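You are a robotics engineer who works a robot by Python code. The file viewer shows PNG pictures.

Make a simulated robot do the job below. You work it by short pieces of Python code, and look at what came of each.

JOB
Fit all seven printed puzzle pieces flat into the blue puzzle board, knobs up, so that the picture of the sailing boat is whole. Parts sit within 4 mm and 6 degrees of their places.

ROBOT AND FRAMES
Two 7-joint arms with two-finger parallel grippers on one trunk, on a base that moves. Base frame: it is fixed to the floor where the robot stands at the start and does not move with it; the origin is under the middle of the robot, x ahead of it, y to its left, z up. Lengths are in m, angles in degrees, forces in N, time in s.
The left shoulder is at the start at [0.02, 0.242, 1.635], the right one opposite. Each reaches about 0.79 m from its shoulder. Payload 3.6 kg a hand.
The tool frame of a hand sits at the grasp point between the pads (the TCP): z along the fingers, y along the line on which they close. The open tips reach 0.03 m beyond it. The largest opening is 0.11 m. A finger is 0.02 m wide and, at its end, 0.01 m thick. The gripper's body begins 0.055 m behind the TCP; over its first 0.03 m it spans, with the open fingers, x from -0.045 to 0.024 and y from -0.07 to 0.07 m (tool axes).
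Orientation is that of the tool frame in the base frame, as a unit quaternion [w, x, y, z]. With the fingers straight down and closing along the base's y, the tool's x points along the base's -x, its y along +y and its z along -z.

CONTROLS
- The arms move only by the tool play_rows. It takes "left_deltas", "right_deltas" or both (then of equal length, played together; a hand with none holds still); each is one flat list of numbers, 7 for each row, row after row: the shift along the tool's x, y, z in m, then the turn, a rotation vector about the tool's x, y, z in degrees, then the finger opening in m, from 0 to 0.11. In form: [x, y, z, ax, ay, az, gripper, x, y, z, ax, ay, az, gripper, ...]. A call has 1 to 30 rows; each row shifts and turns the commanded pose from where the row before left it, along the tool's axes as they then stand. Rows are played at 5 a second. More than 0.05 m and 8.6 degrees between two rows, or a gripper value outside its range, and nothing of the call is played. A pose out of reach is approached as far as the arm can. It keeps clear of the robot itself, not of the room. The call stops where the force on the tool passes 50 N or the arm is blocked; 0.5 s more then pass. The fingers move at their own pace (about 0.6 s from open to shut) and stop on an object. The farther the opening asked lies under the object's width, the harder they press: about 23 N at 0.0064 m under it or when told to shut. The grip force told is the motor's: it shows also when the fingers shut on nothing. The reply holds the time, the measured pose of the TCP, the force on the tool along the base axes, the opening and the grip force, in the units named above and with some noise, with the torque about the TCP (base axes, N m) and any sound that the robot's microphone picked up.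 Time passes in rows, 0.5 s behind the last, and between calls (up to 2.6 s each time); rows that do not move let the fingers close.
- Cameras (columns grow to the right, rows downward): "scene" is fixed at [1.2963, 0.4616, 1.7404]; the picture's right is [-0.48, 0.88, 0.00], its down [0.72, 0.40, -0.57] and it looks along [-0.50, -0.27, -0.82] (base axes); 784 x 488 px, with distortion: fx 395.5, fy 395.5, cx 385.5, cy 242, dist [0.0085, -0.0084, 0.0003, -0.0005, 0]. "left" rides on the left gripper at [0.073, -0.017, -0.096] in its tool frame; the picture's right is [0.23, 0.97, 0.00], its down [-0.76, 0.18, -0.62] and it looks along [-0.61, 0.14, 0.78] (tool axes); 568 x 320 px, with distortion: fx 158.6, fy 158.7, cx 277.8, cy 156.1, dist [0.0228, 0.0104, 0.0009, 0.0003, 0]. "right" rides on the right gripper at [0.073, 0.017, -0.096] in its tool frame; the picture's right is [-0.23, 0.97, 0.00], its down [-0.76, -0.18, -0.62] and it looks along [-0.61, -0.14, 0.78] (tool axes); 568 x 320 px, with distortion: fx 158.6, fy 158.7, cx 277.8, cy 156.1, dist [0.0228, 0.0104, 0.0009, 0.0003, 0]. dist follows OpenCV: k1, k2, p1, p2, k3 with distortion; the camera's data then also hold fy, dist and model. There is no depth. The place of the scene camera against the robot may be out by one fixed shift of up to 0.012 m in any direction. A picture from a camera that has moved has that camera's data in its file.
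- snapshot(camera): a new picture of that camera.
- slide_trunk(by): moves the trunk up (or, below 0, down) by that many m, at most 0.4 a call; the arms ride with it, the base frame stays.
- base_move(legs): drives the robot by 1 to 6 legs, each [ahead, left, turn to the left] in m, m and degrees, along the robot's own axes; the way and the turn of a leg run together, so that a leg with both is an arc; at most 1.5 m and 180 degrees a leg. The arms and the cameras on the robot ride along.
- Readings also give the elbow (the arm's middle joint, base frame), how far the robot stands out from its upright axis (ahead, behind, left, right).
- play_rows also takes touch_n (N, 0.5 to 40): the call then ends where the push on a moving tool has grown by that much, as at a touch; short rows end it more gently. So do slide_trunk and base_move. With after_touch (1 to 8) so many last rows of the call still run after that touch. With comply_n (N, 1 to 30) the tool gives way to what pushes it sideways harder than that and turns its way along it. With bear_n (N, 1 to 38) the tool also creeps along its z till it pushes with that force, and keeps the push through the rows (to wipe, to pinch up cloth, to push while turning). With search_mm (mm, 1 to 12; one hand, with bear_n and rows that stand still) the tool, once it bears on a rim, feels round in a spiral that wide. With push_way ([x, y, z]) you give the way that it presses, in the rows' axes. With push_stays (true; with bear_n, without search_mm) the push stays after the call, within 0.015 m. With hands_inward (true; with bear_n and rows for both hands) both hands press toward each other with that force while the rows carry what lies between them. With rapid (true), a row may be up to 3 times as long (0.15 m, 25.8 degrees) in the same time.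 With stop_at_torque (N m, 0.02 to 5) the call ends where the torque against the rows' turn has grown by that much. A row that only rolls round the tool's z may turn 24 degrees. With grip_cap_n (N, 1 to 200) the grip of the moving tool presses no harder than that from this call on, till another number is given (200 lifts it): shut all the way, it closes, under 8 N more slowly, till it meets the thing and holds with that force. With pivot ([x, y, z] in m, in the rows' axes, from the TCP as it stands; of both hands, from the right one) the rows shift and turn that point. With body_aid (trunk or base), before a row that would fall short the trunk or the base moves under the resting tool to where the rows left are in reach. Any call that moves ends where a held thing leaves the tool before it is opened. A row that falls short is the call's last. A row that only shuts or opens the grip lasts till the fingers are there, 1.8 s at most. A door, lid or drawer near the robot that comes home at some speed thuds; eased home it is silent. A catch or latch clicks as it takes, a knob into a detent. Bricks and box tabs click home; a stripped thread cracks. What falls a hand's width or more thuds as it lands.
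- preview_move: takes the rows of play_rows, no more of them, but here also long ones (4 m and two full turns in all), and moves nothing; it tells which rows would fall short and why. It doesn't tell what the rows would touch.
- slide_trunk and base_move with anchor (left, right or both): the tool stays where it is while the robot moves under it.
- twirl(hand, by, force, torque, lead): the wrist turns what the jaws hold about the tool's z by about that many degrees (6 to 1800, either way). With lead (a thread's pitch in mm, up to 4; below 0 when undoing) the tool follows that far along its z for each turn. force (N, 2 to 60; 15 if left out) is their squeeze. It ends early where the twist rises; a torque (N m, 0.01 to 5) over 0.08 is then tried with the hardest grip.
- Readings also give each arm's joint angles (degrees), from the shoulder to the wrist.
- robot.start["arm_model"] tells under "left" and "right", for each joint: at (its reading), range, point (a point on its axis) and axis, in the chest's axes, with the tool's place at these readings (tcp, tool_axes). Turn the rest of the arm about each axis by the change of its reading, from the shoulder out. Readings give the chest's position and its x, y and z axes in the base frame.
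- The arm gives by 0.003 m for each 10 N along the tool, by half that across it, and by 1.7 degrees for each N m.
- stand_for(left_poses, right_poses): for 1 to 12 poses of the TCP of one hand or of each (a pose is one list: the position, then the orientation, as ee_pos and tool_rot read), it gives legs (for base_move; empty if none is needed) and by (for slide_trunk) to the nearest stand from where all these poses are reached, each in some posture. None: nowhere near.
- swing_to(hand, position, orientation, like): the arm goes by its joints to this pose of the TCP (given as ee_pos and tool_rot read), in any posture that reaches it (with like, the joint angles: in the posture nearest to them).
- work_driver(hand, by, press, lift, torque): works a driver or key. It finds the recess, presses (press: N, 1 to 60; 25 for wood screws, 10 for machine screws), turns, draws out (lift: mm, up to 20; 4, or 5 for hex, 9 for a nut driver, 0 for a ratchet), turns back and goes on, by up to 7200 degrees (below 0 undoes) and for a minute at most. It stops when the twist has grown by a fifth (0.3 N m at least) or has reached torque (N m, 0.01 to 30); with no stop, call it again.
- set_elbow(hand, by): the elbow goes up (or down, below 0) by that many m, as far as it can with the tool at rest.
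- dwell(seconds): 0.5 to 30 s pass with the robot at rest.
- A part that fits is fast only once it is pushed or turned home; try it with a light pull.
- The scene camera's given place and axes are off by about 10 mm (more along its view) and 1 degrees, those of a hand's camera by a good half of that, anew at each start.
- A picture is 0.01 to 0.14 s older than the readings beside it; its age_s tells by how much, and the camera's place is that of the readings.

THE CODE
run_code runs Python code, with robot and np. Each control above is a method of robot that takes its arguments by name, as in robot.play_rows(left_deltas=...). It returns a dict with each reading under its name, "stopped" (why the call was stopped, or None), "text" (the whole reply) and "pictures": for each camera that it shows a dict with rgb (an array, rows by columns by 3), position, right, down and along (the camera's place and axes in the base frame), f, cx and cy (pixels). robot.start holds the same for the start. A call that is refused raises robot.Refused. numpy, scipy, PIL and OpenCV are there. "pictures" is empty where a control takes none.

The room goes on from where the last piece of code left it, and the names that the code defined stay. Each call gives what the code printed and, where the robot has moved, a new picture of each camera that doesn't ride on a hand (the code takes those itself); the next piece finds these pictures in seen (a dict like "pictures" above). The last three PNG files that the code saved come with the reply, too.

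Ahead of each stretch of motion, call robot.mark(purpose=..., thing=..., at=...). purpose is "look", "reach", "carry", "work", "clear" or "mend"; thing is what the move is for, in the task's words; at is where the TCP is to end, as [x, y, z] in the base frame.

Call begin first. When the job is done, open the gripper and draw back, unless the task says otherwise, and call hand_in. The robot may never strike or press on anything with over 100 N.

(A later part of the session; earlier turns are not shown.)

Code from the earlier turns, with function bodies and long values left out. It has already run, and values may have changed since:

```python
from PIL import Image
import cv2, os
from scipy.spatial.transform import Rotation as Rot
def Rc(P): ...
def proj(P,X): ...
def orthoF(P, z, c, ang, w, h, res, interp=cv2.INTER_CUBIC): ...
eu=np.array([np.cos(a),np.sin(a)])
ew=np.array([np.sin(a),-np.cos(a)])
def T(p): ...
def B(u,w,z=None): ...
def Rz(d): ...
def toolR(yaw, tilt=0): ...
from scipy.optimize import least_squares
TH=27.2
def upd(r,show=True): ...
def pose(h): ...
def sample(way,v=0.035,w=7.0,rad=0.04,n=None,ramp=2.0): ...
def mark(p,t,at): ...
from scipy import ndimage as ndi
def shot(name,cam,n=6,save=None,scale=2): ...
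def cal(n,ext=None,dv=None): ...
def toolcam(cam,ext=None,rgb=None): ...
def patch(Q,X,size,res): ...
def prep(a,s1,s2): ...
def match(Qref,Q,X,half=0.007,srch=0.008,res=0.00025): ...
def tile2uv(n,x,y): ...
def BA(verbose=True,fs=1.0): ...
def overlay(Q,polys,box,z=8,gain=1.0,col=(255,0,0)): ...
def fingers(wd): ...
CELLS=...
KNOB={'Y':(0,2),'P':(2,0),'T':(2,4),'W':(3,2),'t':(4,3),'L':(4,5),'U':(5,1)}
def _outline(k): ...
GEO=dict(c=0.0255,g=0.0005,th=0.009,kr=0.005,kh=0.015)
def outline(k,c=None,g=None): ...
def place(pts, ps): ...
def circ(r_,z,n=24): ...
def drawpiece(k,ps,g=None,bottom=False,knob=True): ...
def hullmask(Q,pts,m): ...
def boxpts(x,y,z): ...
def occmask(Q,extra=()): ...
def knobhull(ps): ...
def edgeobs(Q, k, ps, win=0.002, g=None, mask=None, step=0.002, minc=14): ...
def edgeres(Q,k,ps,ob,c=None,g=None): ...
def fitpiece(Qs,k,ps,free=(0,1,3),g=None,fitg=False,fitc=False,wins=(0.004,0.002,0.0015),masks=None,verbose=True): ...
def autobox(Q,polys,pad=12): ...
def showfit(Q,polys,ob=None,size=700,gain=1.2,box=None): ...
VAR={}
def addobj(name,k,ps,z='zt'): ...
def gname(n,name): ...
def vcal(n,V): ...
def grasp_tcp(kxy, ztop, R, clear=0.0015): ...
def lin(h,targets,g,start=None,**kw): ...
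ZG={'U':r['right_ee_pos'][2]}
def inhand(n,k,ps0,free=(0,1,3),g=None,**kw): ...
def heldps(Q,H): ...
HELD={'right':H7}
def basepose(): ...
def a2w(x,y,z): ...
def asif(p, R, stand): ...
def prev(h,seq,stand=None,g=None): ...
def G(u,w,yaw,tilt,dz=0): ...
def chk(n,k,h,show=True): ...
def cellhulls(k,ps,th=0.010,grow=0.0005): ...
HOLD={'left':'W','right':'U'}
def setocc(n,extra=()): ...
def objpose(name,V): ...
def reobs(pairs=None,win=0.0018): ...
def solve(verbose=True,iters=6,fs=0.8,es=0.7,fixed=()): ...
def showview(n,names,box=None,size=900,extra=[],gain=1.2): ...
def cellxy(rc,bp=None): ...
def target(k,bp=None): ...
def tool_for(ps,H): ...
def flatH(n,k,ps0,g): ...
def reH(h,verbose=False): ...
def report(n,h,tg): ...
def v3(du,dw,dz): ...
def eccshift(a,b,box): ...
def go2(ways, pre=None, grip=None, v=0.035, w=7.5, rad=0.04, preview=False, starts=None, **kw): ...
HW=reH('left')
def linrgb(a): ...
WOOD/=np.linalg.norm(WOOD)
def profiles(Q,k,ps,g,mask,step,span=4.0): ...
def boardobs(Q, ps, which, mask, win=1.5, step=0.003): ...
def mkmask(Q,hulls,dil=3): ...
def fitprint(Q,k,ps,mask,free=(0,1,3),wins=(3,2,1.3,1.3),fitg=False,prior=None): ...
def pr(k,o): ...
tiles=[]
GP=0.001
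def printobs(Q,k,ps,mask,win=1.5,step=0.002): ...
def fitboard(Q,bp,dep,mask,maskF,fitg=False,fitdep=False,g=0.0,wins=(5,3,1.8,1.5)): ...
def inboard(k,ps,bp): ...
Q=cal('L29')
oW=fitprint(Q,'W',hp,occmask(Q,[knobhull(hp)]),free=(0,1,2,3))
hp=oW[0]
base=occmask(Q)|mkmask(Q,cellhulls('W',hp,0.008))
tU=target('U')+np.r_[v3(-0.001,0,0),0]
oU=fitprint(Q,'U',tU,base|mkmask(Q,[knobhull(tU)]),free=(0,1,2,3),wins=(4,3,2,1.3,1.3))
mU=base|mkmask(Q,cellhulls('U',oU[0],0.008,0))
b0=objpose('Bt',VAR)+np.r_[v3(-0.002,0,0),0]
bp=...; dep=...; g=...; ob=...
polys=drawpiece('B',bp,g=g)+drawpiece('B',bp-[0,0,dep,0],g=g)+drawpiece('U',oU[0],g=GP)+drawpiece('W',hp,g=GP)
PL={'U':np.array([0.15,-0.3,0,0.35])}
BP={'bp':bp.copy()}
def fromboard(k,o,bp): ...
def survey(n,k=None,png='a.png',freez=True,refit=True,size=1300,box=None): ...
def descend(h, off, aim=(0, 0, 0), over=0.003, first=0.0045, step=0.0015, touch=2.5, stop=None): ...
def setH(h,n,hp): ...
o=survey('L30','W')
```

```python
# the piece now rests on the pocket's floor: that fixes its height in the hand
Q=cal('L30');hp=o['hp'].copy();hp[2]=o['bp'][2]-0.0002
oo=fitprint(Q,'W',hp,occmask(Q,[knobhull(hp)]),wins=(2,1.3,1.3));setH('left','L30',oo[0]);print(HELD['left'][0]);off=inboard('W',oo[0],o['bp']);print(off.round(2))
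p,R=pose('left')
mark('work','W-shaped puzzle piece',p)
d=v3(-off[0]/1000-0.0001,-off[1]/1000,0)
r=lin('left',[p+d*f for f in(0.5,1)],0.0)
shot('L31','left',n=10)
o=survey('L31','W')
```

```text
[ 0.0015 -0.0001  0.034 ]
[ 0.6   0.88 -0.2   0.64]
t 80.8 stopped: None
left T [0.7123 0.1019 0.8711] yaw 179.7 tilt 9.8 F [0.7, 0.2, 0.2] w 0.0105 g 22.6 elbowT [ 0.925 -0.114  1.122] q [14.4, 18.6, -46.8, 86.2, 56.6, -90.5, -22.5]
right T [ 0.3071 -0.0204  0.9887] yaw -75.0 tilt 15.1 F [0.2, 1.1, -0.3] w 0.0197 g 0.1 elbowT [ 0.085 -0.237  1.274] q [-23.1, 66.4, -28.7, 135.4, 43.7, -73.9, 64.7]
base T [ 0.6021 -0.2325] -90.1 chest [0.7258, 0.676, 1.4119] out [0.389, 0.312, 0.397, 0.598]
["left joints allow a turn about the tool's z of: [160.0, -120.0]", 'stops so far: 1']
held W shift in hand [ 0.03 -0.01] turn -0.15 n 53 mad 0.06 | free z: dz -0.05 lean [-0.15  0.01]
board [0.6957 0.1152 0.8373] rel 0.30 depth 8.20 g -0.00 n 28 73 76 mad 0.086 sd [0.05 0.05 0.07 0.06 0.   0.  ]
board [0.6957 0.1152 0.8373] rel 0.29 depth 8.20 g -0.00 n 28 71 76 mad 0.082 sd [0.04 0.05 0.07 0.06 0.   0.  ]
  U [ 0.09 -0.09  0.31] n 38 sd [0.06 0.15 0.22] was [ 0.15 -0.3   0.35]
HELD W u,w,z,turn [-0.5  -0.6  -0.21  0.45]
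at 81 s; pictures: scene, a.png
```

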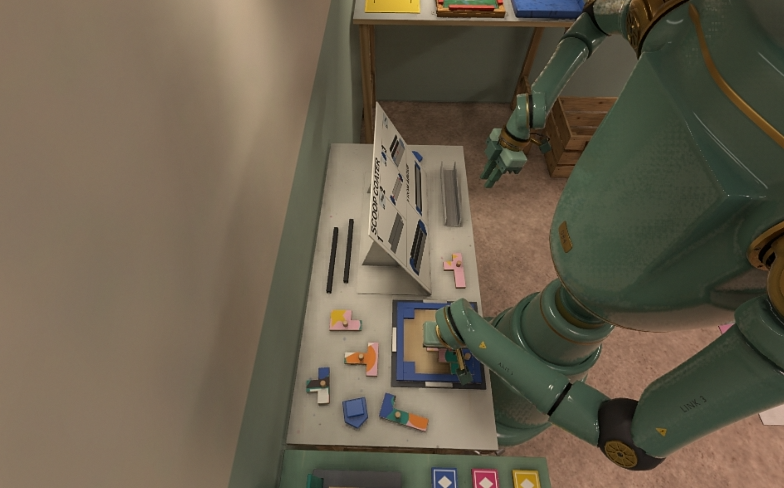

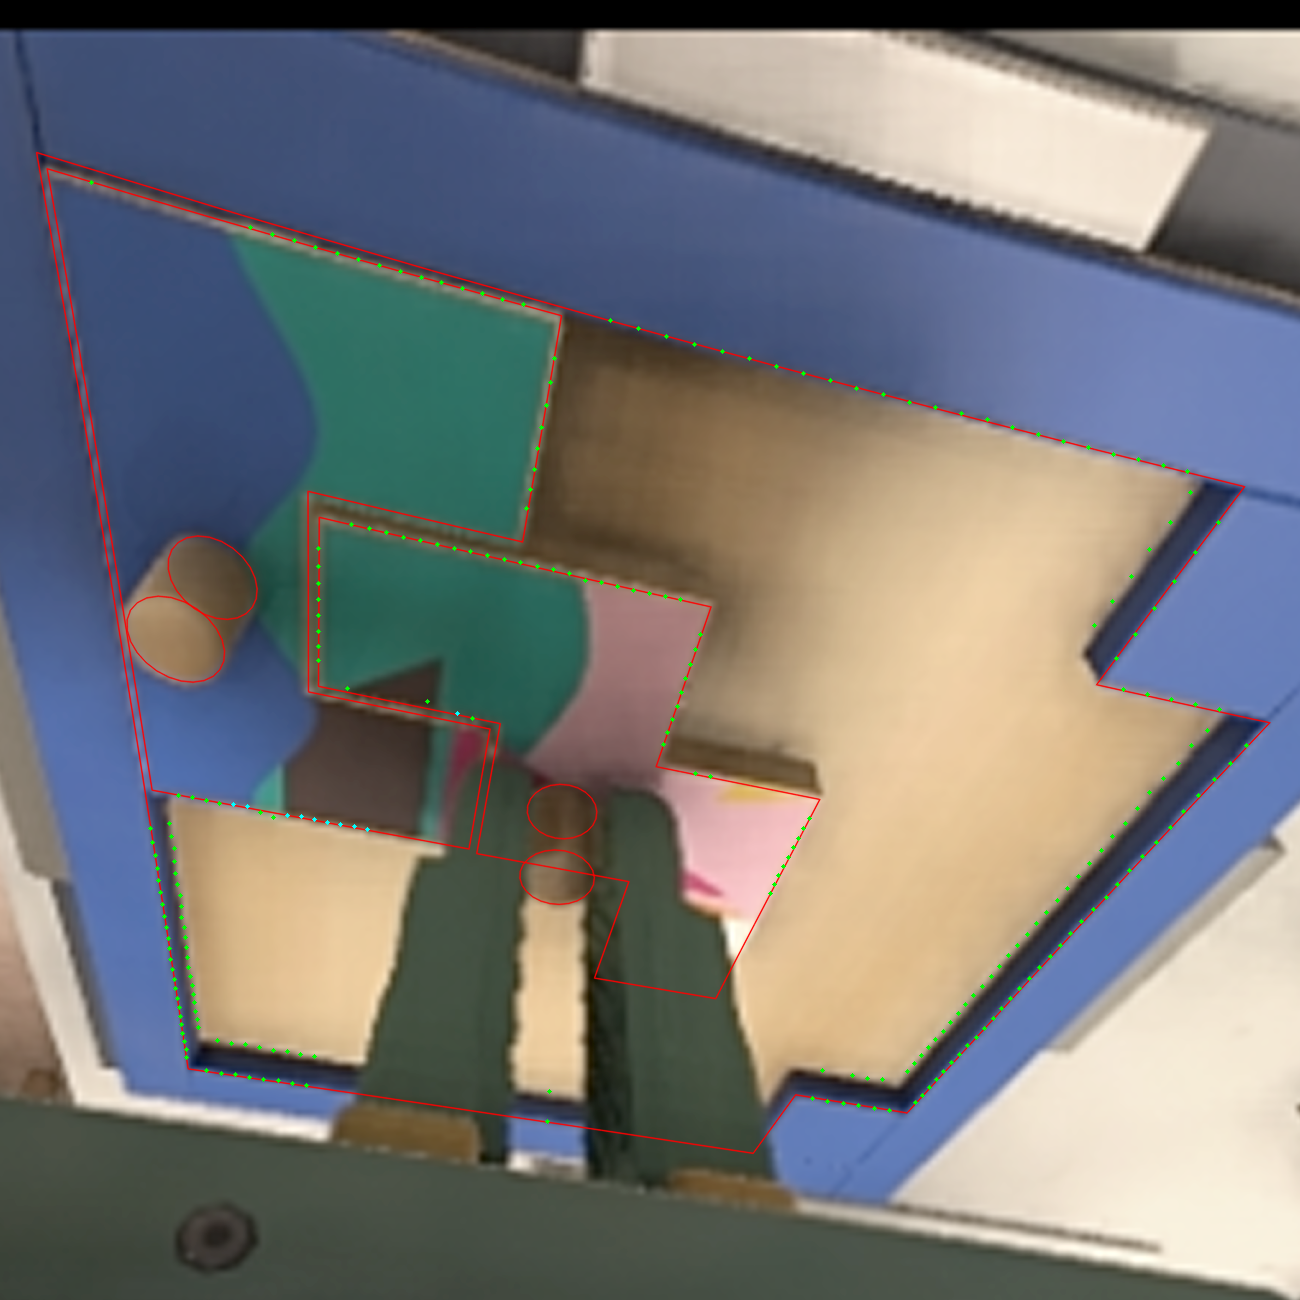

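```python
p,R=pose('left')
r=lin('left',[p+v3(0.0004,0.00055,0)],0.0)
shot('L32','left',n=10)
o=survey('L32','W',png=None)
```

```text
t 81.1 stopped: None
left T [0.7123 0.1019 0.8711] yaw 179.7 tilt 9.8 F [-0.2, -0.5, 1.6] w 0.0105 g 23.2 elbowT [ 0.925 -0.114  1.122] q [14.4, 18.6, -46.8, 86.2, 56.6, -90.5, -22.5]
right T [ 0.307  -0.0204  0.9887] yaw -75.0 tilt 15.1 F [0.7, -0.4, 0.5] w 0.0197 g 0.0 elbowT [ 0.085 -0.237  1.274] q [-23.1, 66.4, -28.7, 135.4, 43.7, -73.9, 64.7]
base T [ 0.6021 -0.2325] -90.1 chest [0.7258, 0.676, 1.4119] out [0.389, 0.312, 0.397, 0.598]
["left joints allow a turn about the tool's z of: [160.0, -130.0]", 'stops so far: 1']
held W shift in hand [ 0.04 -0.01] turn -0.11 n 52 mad 0.06 | free z: dz 0.01 lean [-0.09  0.02]
board [0.6957 0.1151 0.8373] rel 0.32 depth 8.20 g -0.00 n 28 73 76 mad 0.072 sd [0.05 0.05 0.07 0.06 0.   0.  ]
board [0.6957 0.1152 0.8373] rel 0.29 depth 8.20 g -0.00 n 28 73 76 mad 0.073 sd [0.05 0.05 0.07 0.06 0.   0.  ]
  U [ 0.08 -0.01  0.31] n 38 sd [0.06 0.15 0.23] was [ 0.15 -0.3   0.35]
HELD W u,w,z,turn [-0.47 -0.67 -0.17  0.48]
at 81 s; pictures: scene
```

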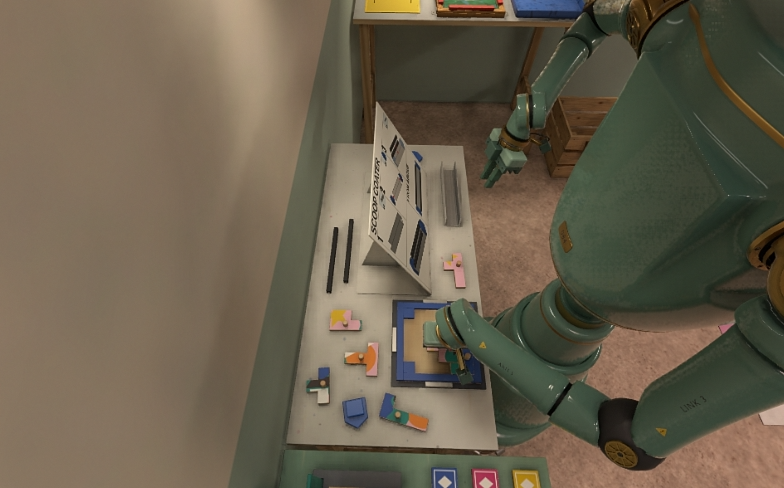

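```python
p,R=pose('left')
r=lin('left',[p+v3(0,0,0.0016),p+v3(0,0,-0.0002)],0.0)
shot('L33','left',n=10)
o=survey('L33','W')
```

```text
t 81.8 stopped: None
left T [0.7126 0.1019 0.8712] yaw 179.7 tilt 9.8 F [0.1, -0.5, 0.1] w 0.0105 g 23.0 elbowT [ 0.925 -0.116  1.12 ] q [14.5, 18.6, -46.8, 86.2, 56.7, -90.5, -22.6]
right T [ 0.3071 -0.0205  0.9887] yaw -75.0 tilt 15.1 F [-0.8, 0.0, -0.3] w 0.0197 g 0.1 elbowT [ 0.085 -0.237  1.274] q [-23.1, 66.4, -28.7, 135.4, 43.7, -73.9, 64.7]
base T [ 0.6021 -0.2326] -90.1 chest [0.7258, 0.6761, 1.4119] out [0.389, 0.312, 0.398, 0.598]
["left joints allow a turn about the tool's z of: [160.0, -130.0]", 'stops so far: 1']
held W shift in hand [ 0.01 -0.01] turn -0.13 n 52 mad 0.06 | free z: dz -0.03 lean [-0.08  0.03]
board [0.6957 0.1152 0.8373] rel 0.29 depth 8.20 g -0.00 n 28 73 76 mad 0.078 sd [0.05 0.05 0.07 0.06 0.   0.  ]
board [0.6957 0.1152 0.8373] rel 0.27 depth 8.20 g -0.00 n 28 73 77 mad 0.076 sd [0.05 0.05 0.07 0.06 0.   0.  ]
  U [ 0.06 -0.07  0.29] n 39 sd [0.06 0.16 0.24] was [ 0.15 -0.3   0.35]
HELD W u,w,z,turn [-0.14 -0.69 -0.15  0.49]
at 82 s; pictures: scene, a.png
```

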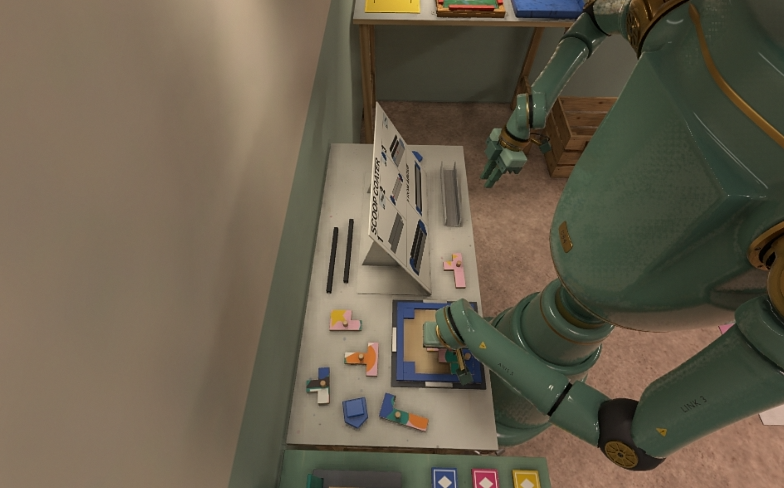

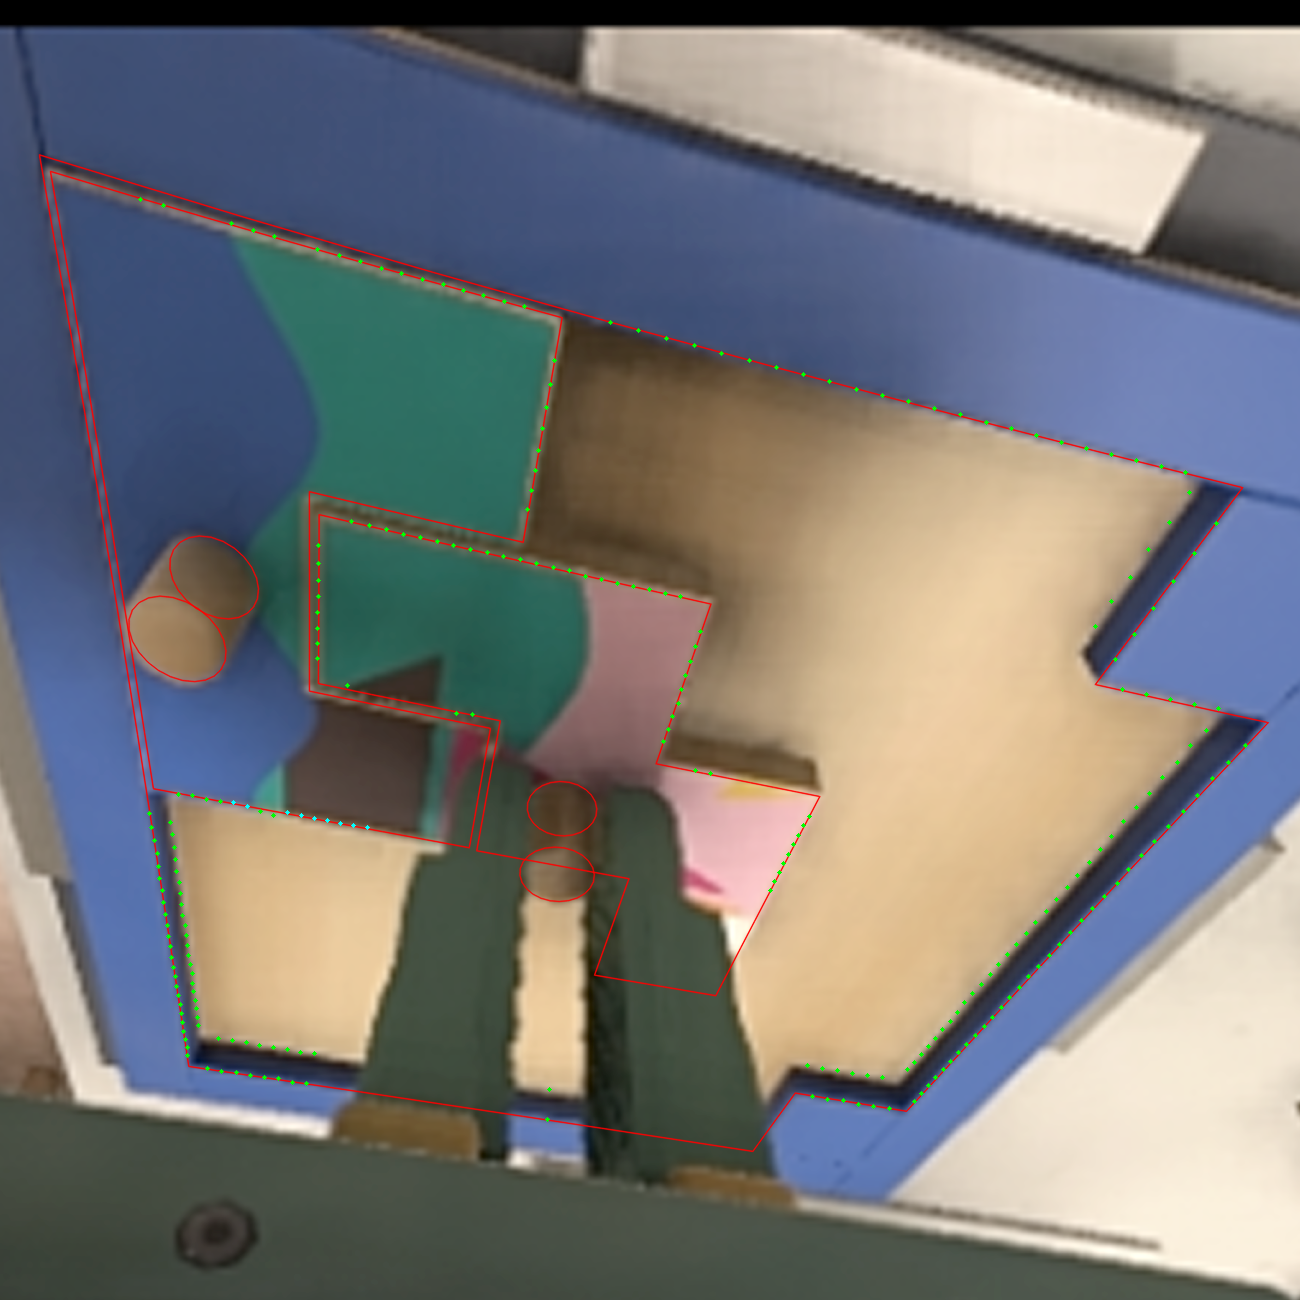

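```python
PL['W']=np.array([-0.14,-0.69,0,0.49]);PL['U']=np.array([0.08,-0.25,0,0.3]);BP['bp']=np.r_[B(0.6953,0.115),0.8365,TH+180.26]
ZT=0.8285
def pickpose(k,yaw,tilt,ps=None):
    ps=objpose(k+'0',VAR) if ps is None else ps
    R=toolR(TH+yaw,tilt); return grasp_tcp(ps[:2],ZT,R,clear=0.0015),R
pY,RY=pickpose('Y',-180,0)
p,R=pose('left')
pre={'left':[(p,R,0.02),(p+[0,0,0.004],R,0.02)]}
ways={'left':[(p+[0,0,0.06],R),(pY+[0,0,0.11],RY)]}
go2(ways,pre,preview=True)
mark('reach','Y-shaped puzzle piece',pY)
r=go2(ways,pre,grip={'left':0.026},rad=0.05,v=0.04); HOLD['left']=None
shot('S34','scene',n=8)
r=upd(robot.slide_trunk(by=-0.08))
def lookpiece(n,k,png='a.png'):
    shot(n,'left',n=8); Q=cal(n); p0=objpose(k+'0',VAR); p0[2]=0.8275
    o=fitprint(Q,k,p0,occmask(Q,[knobhull(p0)]),wins=(5,3,2,1.3,1.3));pr(k,o)
    oz=fitprint(Q,k,o[0],occmask(Q,[knobhull(o[0])]),free=(0,1,2,3),wins=(1.5,1.3));pr(k+' free z',oz)
    Image.fromarray(showfit(Q,drawpiece(k,o[0],g=GP),o[1],900)).save(png); return o[0]
psY=lookpiece('L35','Y')
```

```text
12 rows every row is in reach
t 85.1 stopped: None
left T [0.4874 0.049  0.9683] yaw 180.0 tilt 0.1 F [-0.8, 0.4, 0.3] w 0.0256 g 0.1 elbowT [ 0.762 -0.044  1.156] q [32.3, -10.6, -73.4, 76.4, 66.1, -117.3, 23.7]
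right T [ 0.3071 -0.0205  0.9887] yaw -75.0 tilt 15.1 F [-0.8, -0.3, 0.5] w 0.0197 g 0.0 elbowT [ 0.085 -0.237  1.274] q [-23.0, 66.3, -28.8, 135.3, 43.6, -73.9, 64.6]
base T [ 0.6021 -0.2326] -90.1 chest [0.7263, 0.6762, 1.4109] out [0.338, 0.312, 0.304, 0.598]
["left joints allow a turn about the tool's z of: [200.0, 0.0]", 'stops so far: 1']
t 86.6 stopped: None
left T [0.4872 0.0494 0.8879] yaw 180.0 tilt 0.1 F [-0.3, -0.2, 0.6] w 0.0256 g 0.1 elbowT [ 0.762 -0.036  1.072] q [32.5, -10.4, -73.6, 78.0, 65.6, -118.4, 25.0]
right T [ 0.3088 -0.0216  0.9087] yaw -75.0 tilt 15.1 F [-1.1, 0.4, 0.6] w 0.0197 g 0.0 elbowT [ 0.08  -0.23   1.201] q [-23.0, 67.9, -29.6, 136.4, 41.1, -72.5, 66.6]
base T [ 0.6021 -0.2325] -90.1 chest [0.7303, 0.667, 1.3323] out [0.338, 0.312, 0.304, 0.601]
['stops so far: 1']
Y [0.4863 0.0487 0.8275] rel -177.65 [] g 1.00 n 75 mad 0.120 sd [0.1  0.13 0.21 3.  ]
Y free z [0.4861 0.0488 0.8261] rel -177.76 [] g 1.00 n 76 mad 0.065 sd [0.1  0.11 0.4  0.16 3.  ]
at 87 s; pictures: scene, a.png
```

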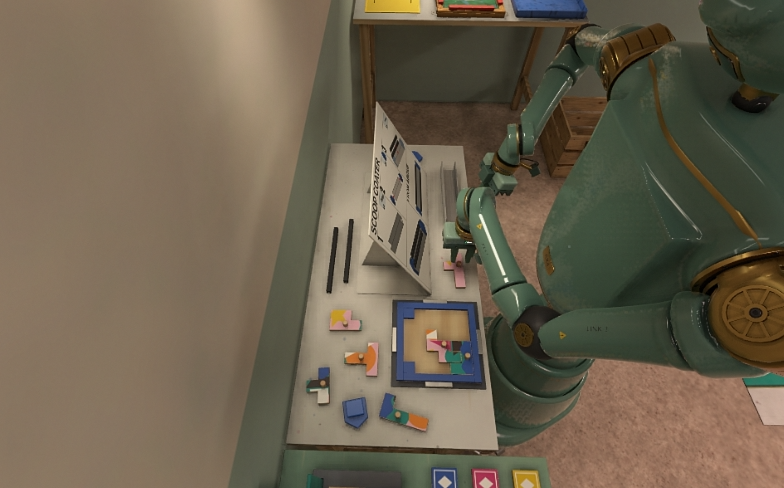

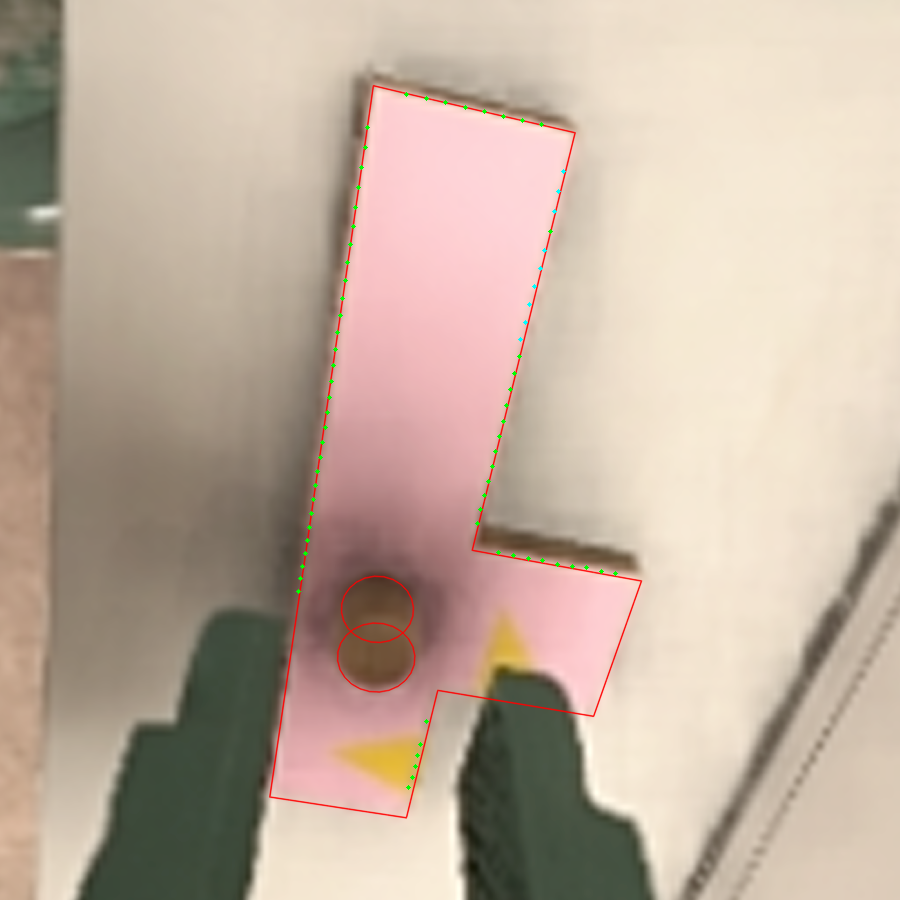

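```python
def grasp(n,k,ps,R,png='a.png'):
    pg=grasp_tcp(ps[:2],ZT,R,clear=0.0015); s=pose('left')
    path=sample([s,(pg+[0,0,0.014],R),(pg,R)],v=0.009,rad=0.006)
    r=lin('left',path+[(pg,R)]*3,[0.021]*(len(path)+1)+[0.0,0.0]); ZG[k]=r['left_ee_pos'][2]
    shot(n,'left',n=10); Q=cal(n); p0=np.r_[ps[:2],0.827,ps[3],0,0]
    o=fitprint(Q,k,p0,occmask(Q,[knobhull(p0)]),wins=(4,3,2,1.3,1.3));pr(k,o)
    oz=fitprint(Q,k,o[0],occmask(Q,[knobhull(o[0])]),free=(0,1,2,3),wins=(1.5,1.3,1.3));pr(k+' free z',oz)
    hp=oz[0] if abs(oz[0][2]-0.827)<0.0018 and oz[3][1][2]<0.0006 else o[0]
    setH('left',n,hp);HOLD['left']=k;print('in hand',HELD['left'][0])
    Image.fromarray(showfit(Q,drawpiece(k,hp,g=GP),oz[1],900)).save(png); return r
r=grasp('L36','Y',psY,RY)
```

```text
t 88.7 stopped: None
left T [0.4853 0.0496 0.8591] yaw 180.0 tilt 0.1 F [0.8, -0.4, 0.5] w 0.0107 g 23.3 elbowT [ 0.761 -0.038  1.071] q [32.1, -11.0, -75.4, 72.6, 61.3, -110.8, 20.4]
right T [ 0.3072 -0.02    0.9081] yaw -75.0 tilt 15.1 F [0.2, -0.2, -0.2] w 0.0197 g 0.0 elbowT [ 0.081 -0.231  1.202] q [-23.0, 67.8, -29.7, 136.4, 41.1, -72.5, 66.6]
base T [ 0.6021 -0.2325] -90.1 chest [0.7303, 0.6665, 1.3322] out [0.337, 0.312, 0.304, 0.601]
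['left_mean force: [-0.11, -0.1, 0.29]', 'right_mean force: [-0.05, -0.08, -0.04]', "left joints allow a turn about the tool's z of: [200.0, 0.0]", 'stops so far: 1']
Y [0.4861 0.0497 0.827 ] rel -177.70 [0. 0.] g 1.00 n 67 mad 0.078 sd [0.08 0.11 0.16 3.  ]
Y free z [0.486  0.0498 0.8263] rel -177.72 [0. 0.] g 1.00 n 67 mad 0.023 sd [0.06 0.09 0.24 0.13 3.  ]
in hand [0.0004 0.0001 0.0328]
at 89 s; pictures: scene, a.png
```

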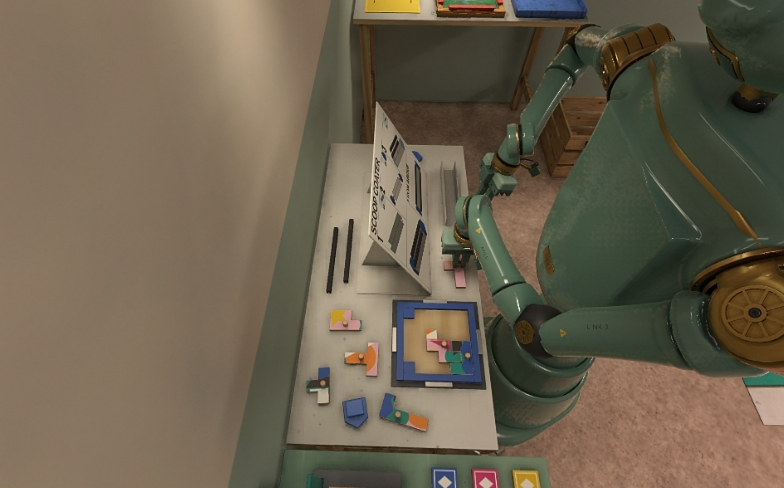

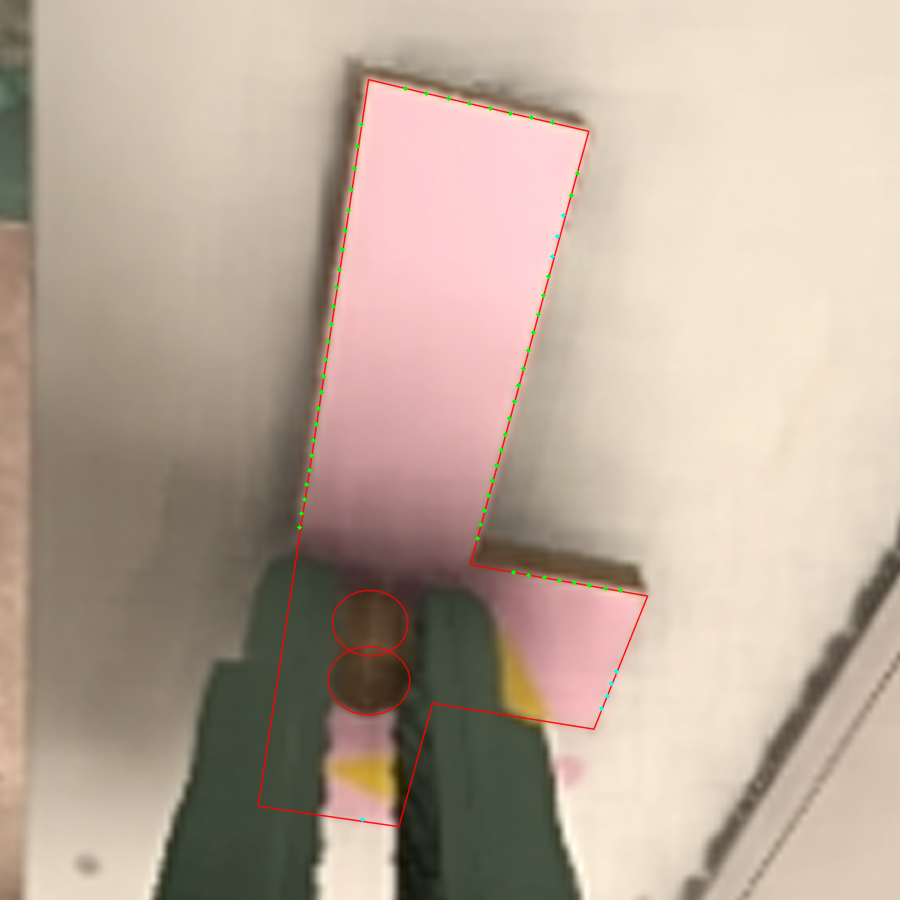

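```python
def hoverpose(k,aim=(0,0,0),h=0.0125):
    ps=fromboard(k,[aim[0],aim[1],h*1000,aim[2]],BP['bp']); return tool_for(ps,HELD['left'])
def liftpre(ds=(0.001,0.003,0.007)):
    p,R=pose('left'); return {'left':[(p+[0,0,d],R,0.0) for d in ds]}
ph,Rh=hoverpose('Y',(0,-0.2,0))
p,R=pose('left')
ways={'left':[(p+v3(0.004,0,0.045),toolR(TH-158,0)),(B(0.60,0.09,0.91),toolR(TH-92,0)),(ph+[0,0,0.025],Rh),(ph,Rh)]}
go2(ways,liftpre(),w=8.4,v=0.03,rad=[0.025,0.05,0.012],preview=True)
mark('carry','Y-shaped puzzle piece',ph-[0,0,0.0125])
r=go2(ways,liftpre(),w=8.4,v=0.03,rad=[0.025,0.05,0.012])
shot('L37','left',n=10,save='l.png',scale=3)
o=survey('L37','Y')
```

```text
27 rows every row is in reach
t 94.6 stopped: None
left T [0.709  0.1783 0.8831] yaw -1.9 tilt 0.2 F [-0.4, 0.3, -0.1] w 0.0107 g 23.1 elbowT [ 0.812 -0.087  1.038] q [17.3, -4.7, -20.2, 87.7, 47.3, -129.4, 155.5]
right T [ 0.3072 -0.02    0.908 ] yaw -75.0 tilt 15.1 F [0.0, 0.2, -0.9] w 0.0197 g 0.0 elbowT [ 0.081 -0.231  1.202] q [-23.0, 68.0, -29.6, 136.5, 41.2, -72.6, 66.7]
base T [ 0.6021 -0.2325] -90.1 chest [0.7308, 0.6665, 1.3315] out [0.467, 0.312, 0.299, 0.601]
["left joints allow a turn about the tool's z of: [350.0, -10.0]", 'stops so far: 1']
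held Y shift in hand [0.06 0.13] turn -0.13 n 66 mad 0.04 | free z: dz -0.07 lean [ 0.11 -0.2 ]
board [0.694  0.1153 0.8371] rel 0.29 depth 8.20 g -0.00 n 6 30 34 mad 0.117 sd [0.21 0.24 0.12 0.18 0.   0.  ]
board [0.6942 0.1154 0.8371] rel 0.23 depth 8.20 g -0.00 n 9 59 75 mad 0.112 sd [0.04 0.07 0.09 0.04 0.   0.  ]
  U [ 0.69 -0.36  0.15] n 28 sd [0.14 0.3  0.53] was [ 0.08 -0.25  0.3 ]
  W [ 1.25 -1.6   0.79] n 61 sd [0.1  0.08 0.19] was [-0.14 -0.69  0.49]
HELD Y u,w,z,turn [ 0.99 -2.56 13.61 -0.11]
at 95 s; pictures: scene, l.png, a.png
```

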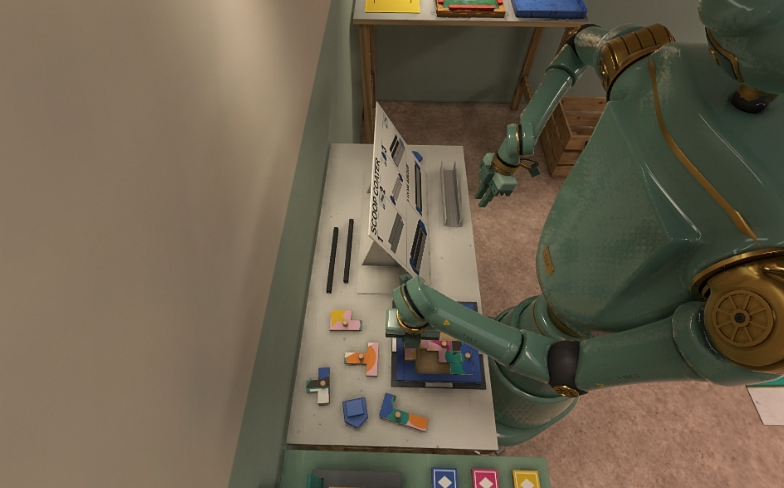

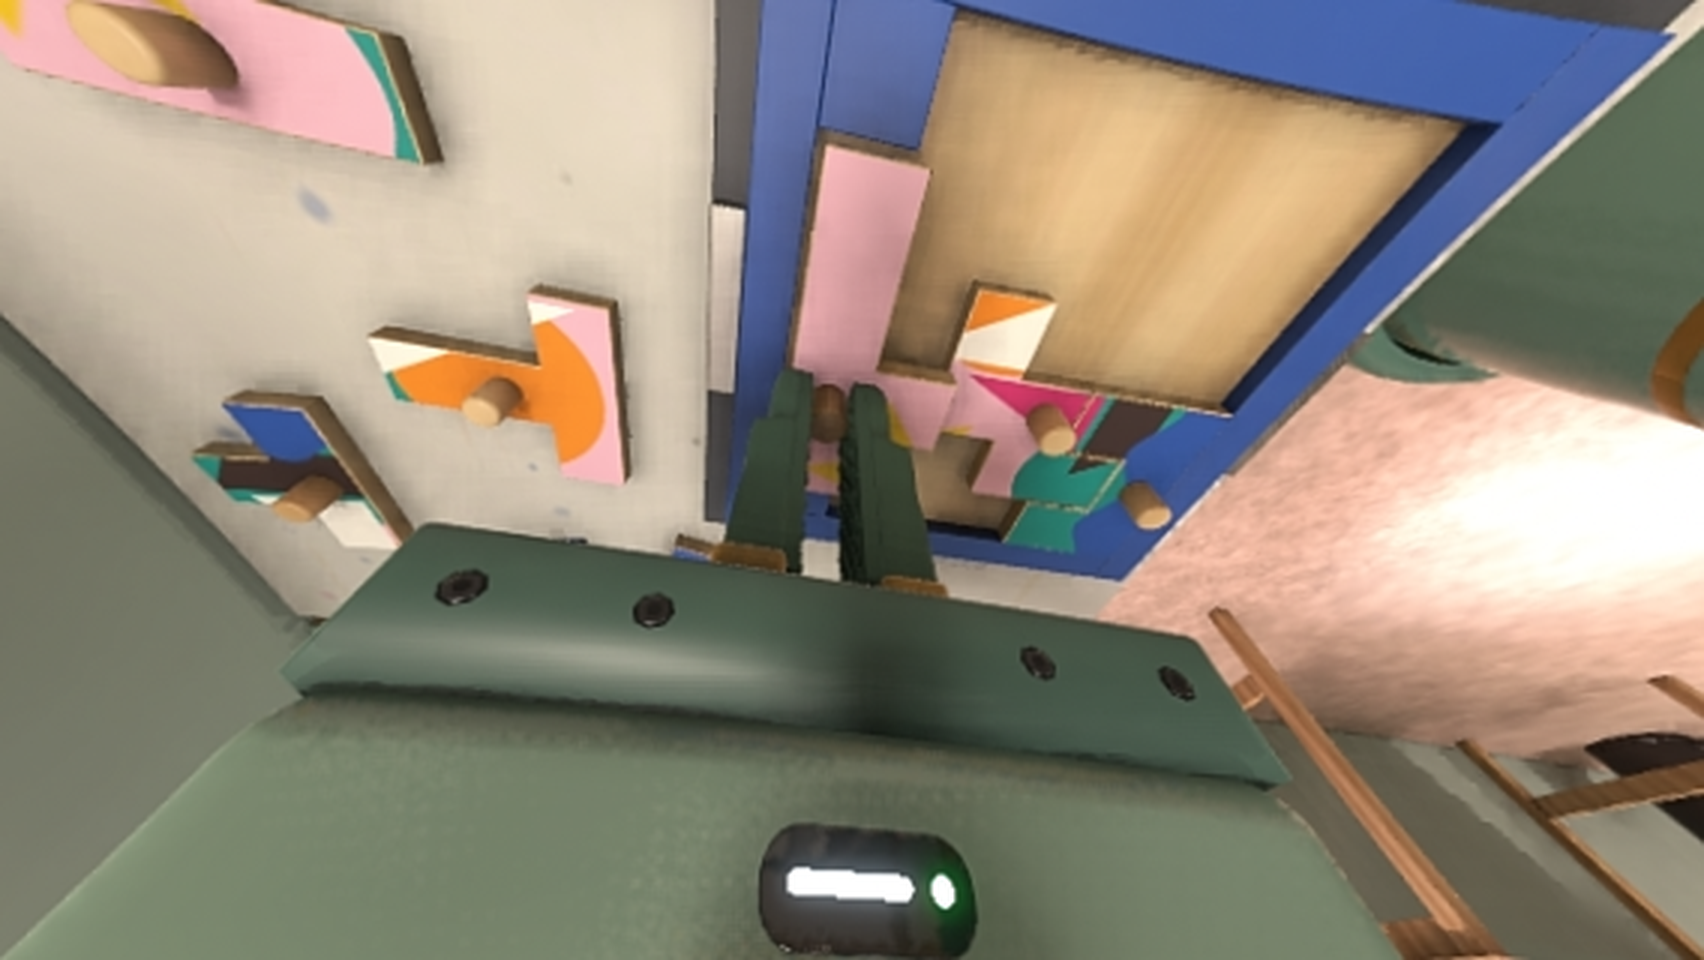

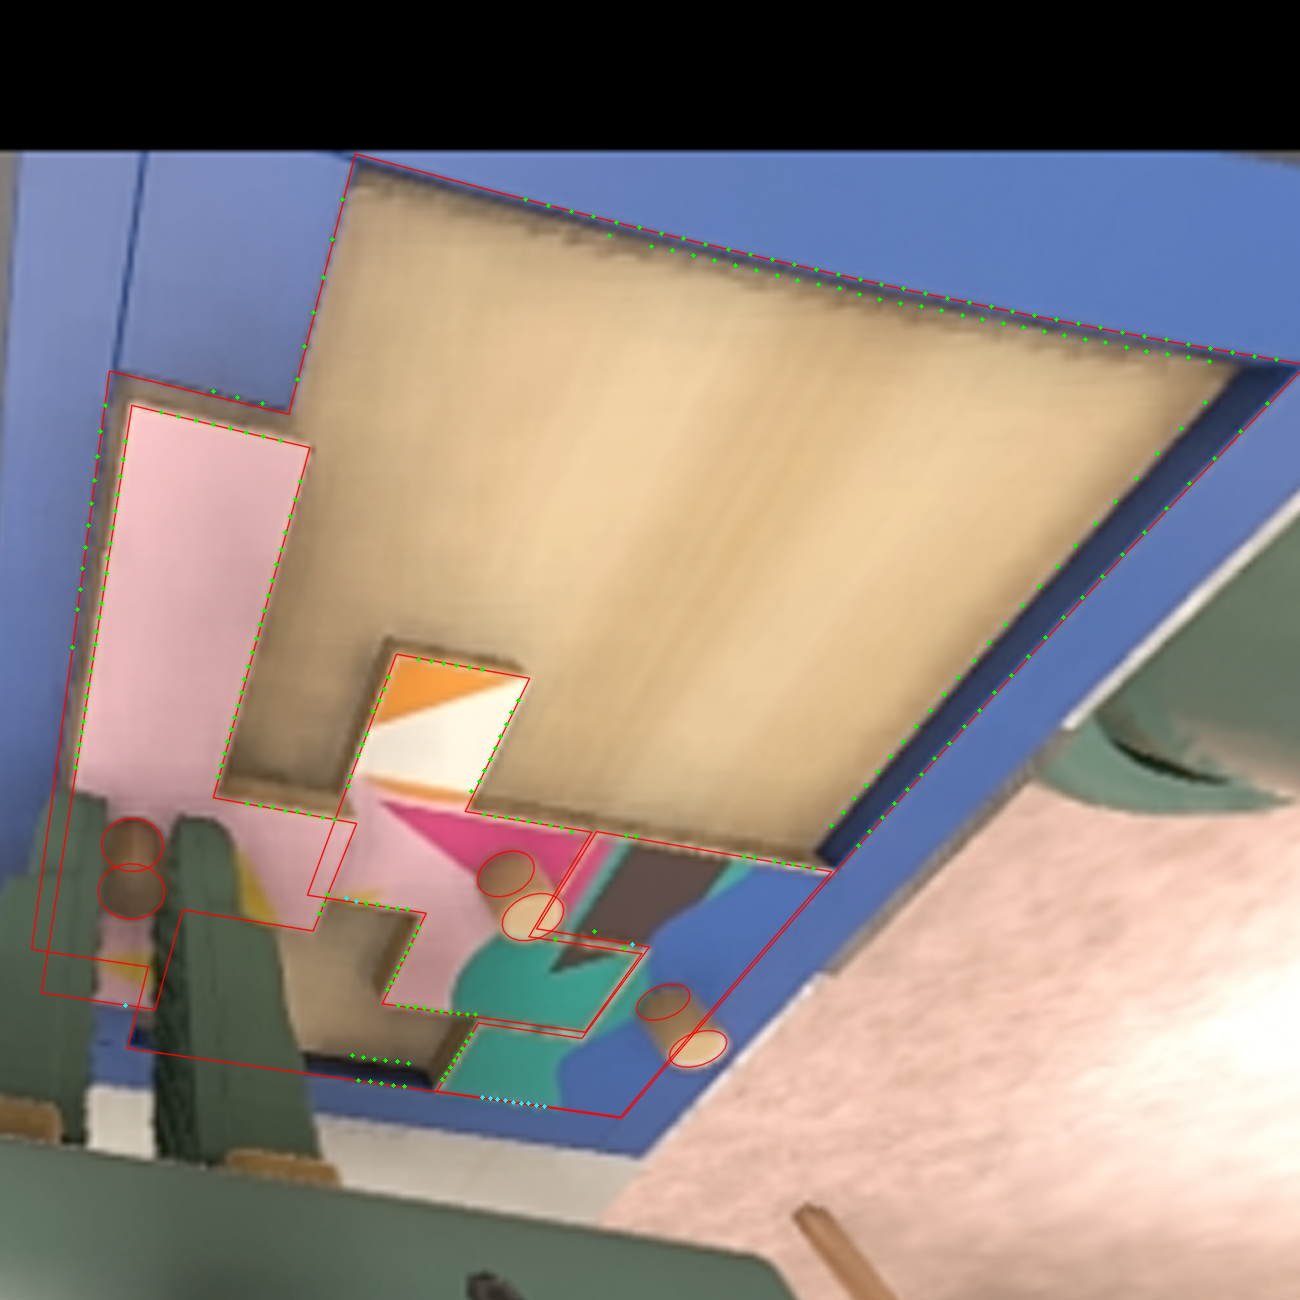

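```python
MV={}
def gather(n,k,o,PLn=None,win=1.4):
    Q=cal(n);base=occmask(Q);bp=o['bp'];PLn=PLn or {j:o[j] for j in CELLS if j in o};D={'Q':Q,'bp':bp,'k':k}
    if k:
        hp=o['hp'];D['hp']=hp;D['held']=printobs(Q,k,hp,occmask(Q,[knobhull(hp)]),win);base=base|mkmask(Q,cellhulls(k,hp,0.008,-0.0003),1)
    kn=mkmask(Q,[knobhull(fromboard(j,PLn[j],bp)) for j in PLn])
    mF=base|kn|mkmask(Q,[x for j in PLn for x in cellhulls(j,fromboard(j,PLn[j],bp),0.008,0.001)])
    D['occ']=boardobs(Q,bp,'occ',mF,win);D['top']=boardobs(Q,bp,'top',mF,win);D['foot']=boardobs(Q,bp-[0,0,0.0082,0],'foot',mF,win)
    D['pcs']={j:printobs(Q,j,fromboard(j,PLn[j],bp),base|kn,win) for j in PLn}
    MV[n]=D
HY=HELD['left'];o37=o;gather('L37','Y',o37)
import io,contextlib
PLs=dict(PL);HWc=(np.array([0.0015,-0.0001,0.034]),HW[1])
with contextlib.redirect_stdout(io.StringIO()):
    PL.pop('W');HELD['left']=HWc
    for n in('L29','L30','L33'): gather(n,'W',survey(n,'W',png=None))
PL.update(PLs);HELD['left']=HY
def multiview(views,states,seated,verbose=True):
    # states: (view,piece)->state name; seated: views in which the held piece rests on the floor
    X={'g':np.zeros(3),'dep':np.array([8.2]),'dz':np.zeros(1),'gp':np.array([1.0,1.0]),'rot':np.zeros(3)}
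    for n in views:
        D=MV[n];X['v'+n]=np.zeros(6)
        for j in D['pcs']: X.setdefault('s'+states.get((n,j),j),np.array(PL[j])[[0,1,3]].astype(float))
        if D['k']: X['h'+n]=inboard(D['k'],D['hp'],D['bp'])
    keys=list(X);sz=np.cumsum([0]+[len(X[k]) for k in keys])
    un=lambda x:{k:x[sz[i]:sz[i+1]] for i,k in enumerate(keys)}
    def viewQ(n,V):
        D=MV[n];Q=dict(D['Q']);v=V['v'+n]
        M=Rot.from_rotvec(np.radians(V['rot'])).as_matrix()@Rc(Q)@Rot.from_rotvec(np.radians(v[3:])).as_matrix()
        Q['right'],Q['down'],Q['along']=M;Q['position']=Q['position']+v[:3]/1000;return Q
    def pres(Q,k,ps,ob,V):
        return np.concatenate([edgeres(Q,k,ps,ob[ob[:,5]==t],0.026,V['gp'][t]/1000) for t in(0,1) if (ob[:,5]==t).any()]+[np.zeros(0)])
    def res(x,det=False):
        V=un(x);r={}
        for n in views:
            D=MV[n];Q=viewQ(n,V);bp=D['bp']
            for i,t in enumerate(('occ','top','foot')):
                if len(D[t]): r[n,t]=edgeres(Q,'B',bp-[0,0,V['dep'][0]/1000*(t=='foot'),0],D[t],0.026,V['g'][i]/1000)
            for j,ob in D['pcs'].items():
                s=V['s'+states.get((n,j),j)];r[n,j]=pres(Q,j,fromboard(j,[s[0],s[1],V['dz'][0],s[2]],bp),ob,V)
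            if D['k']: r[n,'held']=pres(Q,D['k'],fromboard(D['k'],V['h'+n],bp),D['held'],V)
        if det: return r
        pri=[V['g']/1.0,(V['dep']-8.2)/1,V['dz']/1.5,(V['gp']-1)/0.5,V['rot']/0.3]+[V['v'+n]/np.array([3,3,3,.12,.12,.5]) for n in views]+[(V['h'+n][2:3]-V['dz'])/0.1 for n in seated]
        return np.r_[np.concatenate(list(r.values())),np.concatenate(pri)*0.25]
    s=least_squares(res,np.concatenate([X[k] for k in keys]),loss='soft_l1',f_scale=0.15)
    V=un(s.x);S_=un(np.sqrt(np.diag(np.linalg.inv(s.jac.T@s.jac)))*0.25)
    if verbose:
        for k in keys: print(k,V[k].round(2),'+-',S_[k].round(2))
        print('; '.join('%s/%s %.2f'%(*k,np.median(np.abs(v))) for k,v in res(s.x,True).items() if len(v)))
    return V
V=multiview(['L29','L30','L33','L37'],{},['L30','L33'])
```

```text
g [-0.3  -0.46 -0.1 ] +- [0.09 0.1  0.11]
dep [7.65] +- [0.07]
dz [0.65] +- [0.13]
gp [0.96 1.12] +- [0.03 0.1 ]
rot [ 0.06  0.03 -0.02] +- [0.09 0.16 0.15]
vL29 [ 0.68  0.27  0.56 -0.   -0.04  0.01] +- [0.22 0.19 0.28 0.09 0.09 0.2 ]
sU [ 0.55 -0.39  0.2 ] +- [0.09 0.1  0.1 ]
hL29 [ 1.98  2.27 15.19 -0.51] +- [0.15 0.12 0.28 0.2 ]
vL30 [ 0.44  0.52  0.57  0.05  0.03 -0.02] +- [0.19 0.17 0.25 0.09 0.09 0.2 ]
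hL30 [1.15 0.73 0.56 0.51] +- [0.13 0.11 0.2  0.19]
vL33 [ 0.33  0.6   0.65  0.05  0.06 -0.05] +- [0.19 0.17 0.26 0.09 0.09 0.2 ]
hL33 [ 0.35 -0.88  0.55  0.42] +- [0.13 0.1  0.2  0.16]
vL37 [-0.25  0.77  2.35  0.56  0.07 -0.1 ] +- [0.18 0.51 0.62 0.22 0.11 0.2 ]
sW [ 1.36 -1.62  0.85] +- [0.13 0.14 0.15]
hL37 [ 0.93 -2.27 15.15 -0.07] +- [0.13 0.14 0.44 0.1 ]
L29/occ 0.06; L29/top 0.06; L29/foot 0.06; L29/U 0.10; L29/held 0.10; L30/occ 0.07; L30/top 0.07; L30/foot 0.08; L30/U 0.08; L30/held 0.08; L33/occ 0.09; L33/top 0.07; L33/foot 0.09; L33/U 0.06; L33/held 0.07; L37/occ 0.14; L37/top 0.08; L37/foot 0.10; L37/W 0.07; L37/U 0.09; L37/held 0.05
at 95 s; pictures: none, as the robot has not moved
```

```python
t1,_=orthoF(cal('L37'),0.8375,B(0.715,0.09),TH-90,0.13,0.13,0.00016,cv2.INTER_LANCZOS4)
t2,_=orthoF(cal('L33'),0.8378,B(0.7155,0.09),TH-90,0.13,0.13,0.00016,cv2.INTER_LANCZOS4)
Image.fromarray(np.hstack([t1,t2])).save('a.png')
Q=cal('S34');Q['cam']='scene'
bp=np.r_[B(0.6955,0.115),0.836,TH+180.25];z0=np.zeros(Q['rgb'].shape[:2],np.uint8)
kn=mkmask(Q,[knobhull(fromboard(j,PL[j],bp)) for j in PL],1)
for j in 'UW':
    ps,ob=fitpiece([Q],j,fromboard(j,PL[j],bp),g=0.0008,wins=(0.003,0.002),masks=[kn]);print(j,inboard(j,ps,bp).round(2))
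t3,_=orthoF(Q,0.836,B(0.6955,0.115),TH-90,0.19,0.19,0.0002,cv2.INTER_LANCZOS4);Image.fromarray(t3).save('b.png')
```

```text
U T [0.7347 0.049  0.836 ] rel 1.36 [] c 25.99 g 0.80 n [93] mad 0.27
U [ 0.51 -0.89  0.    1.11]
W T [0.7093 0.1008 0.836 ] rel 1.76 [] c 25.99 g 0.80 n [108] mad 0.14
W [ 0.83 -1.14  0.    1.51]
at 95 s; pictures: a.png, b.png
```

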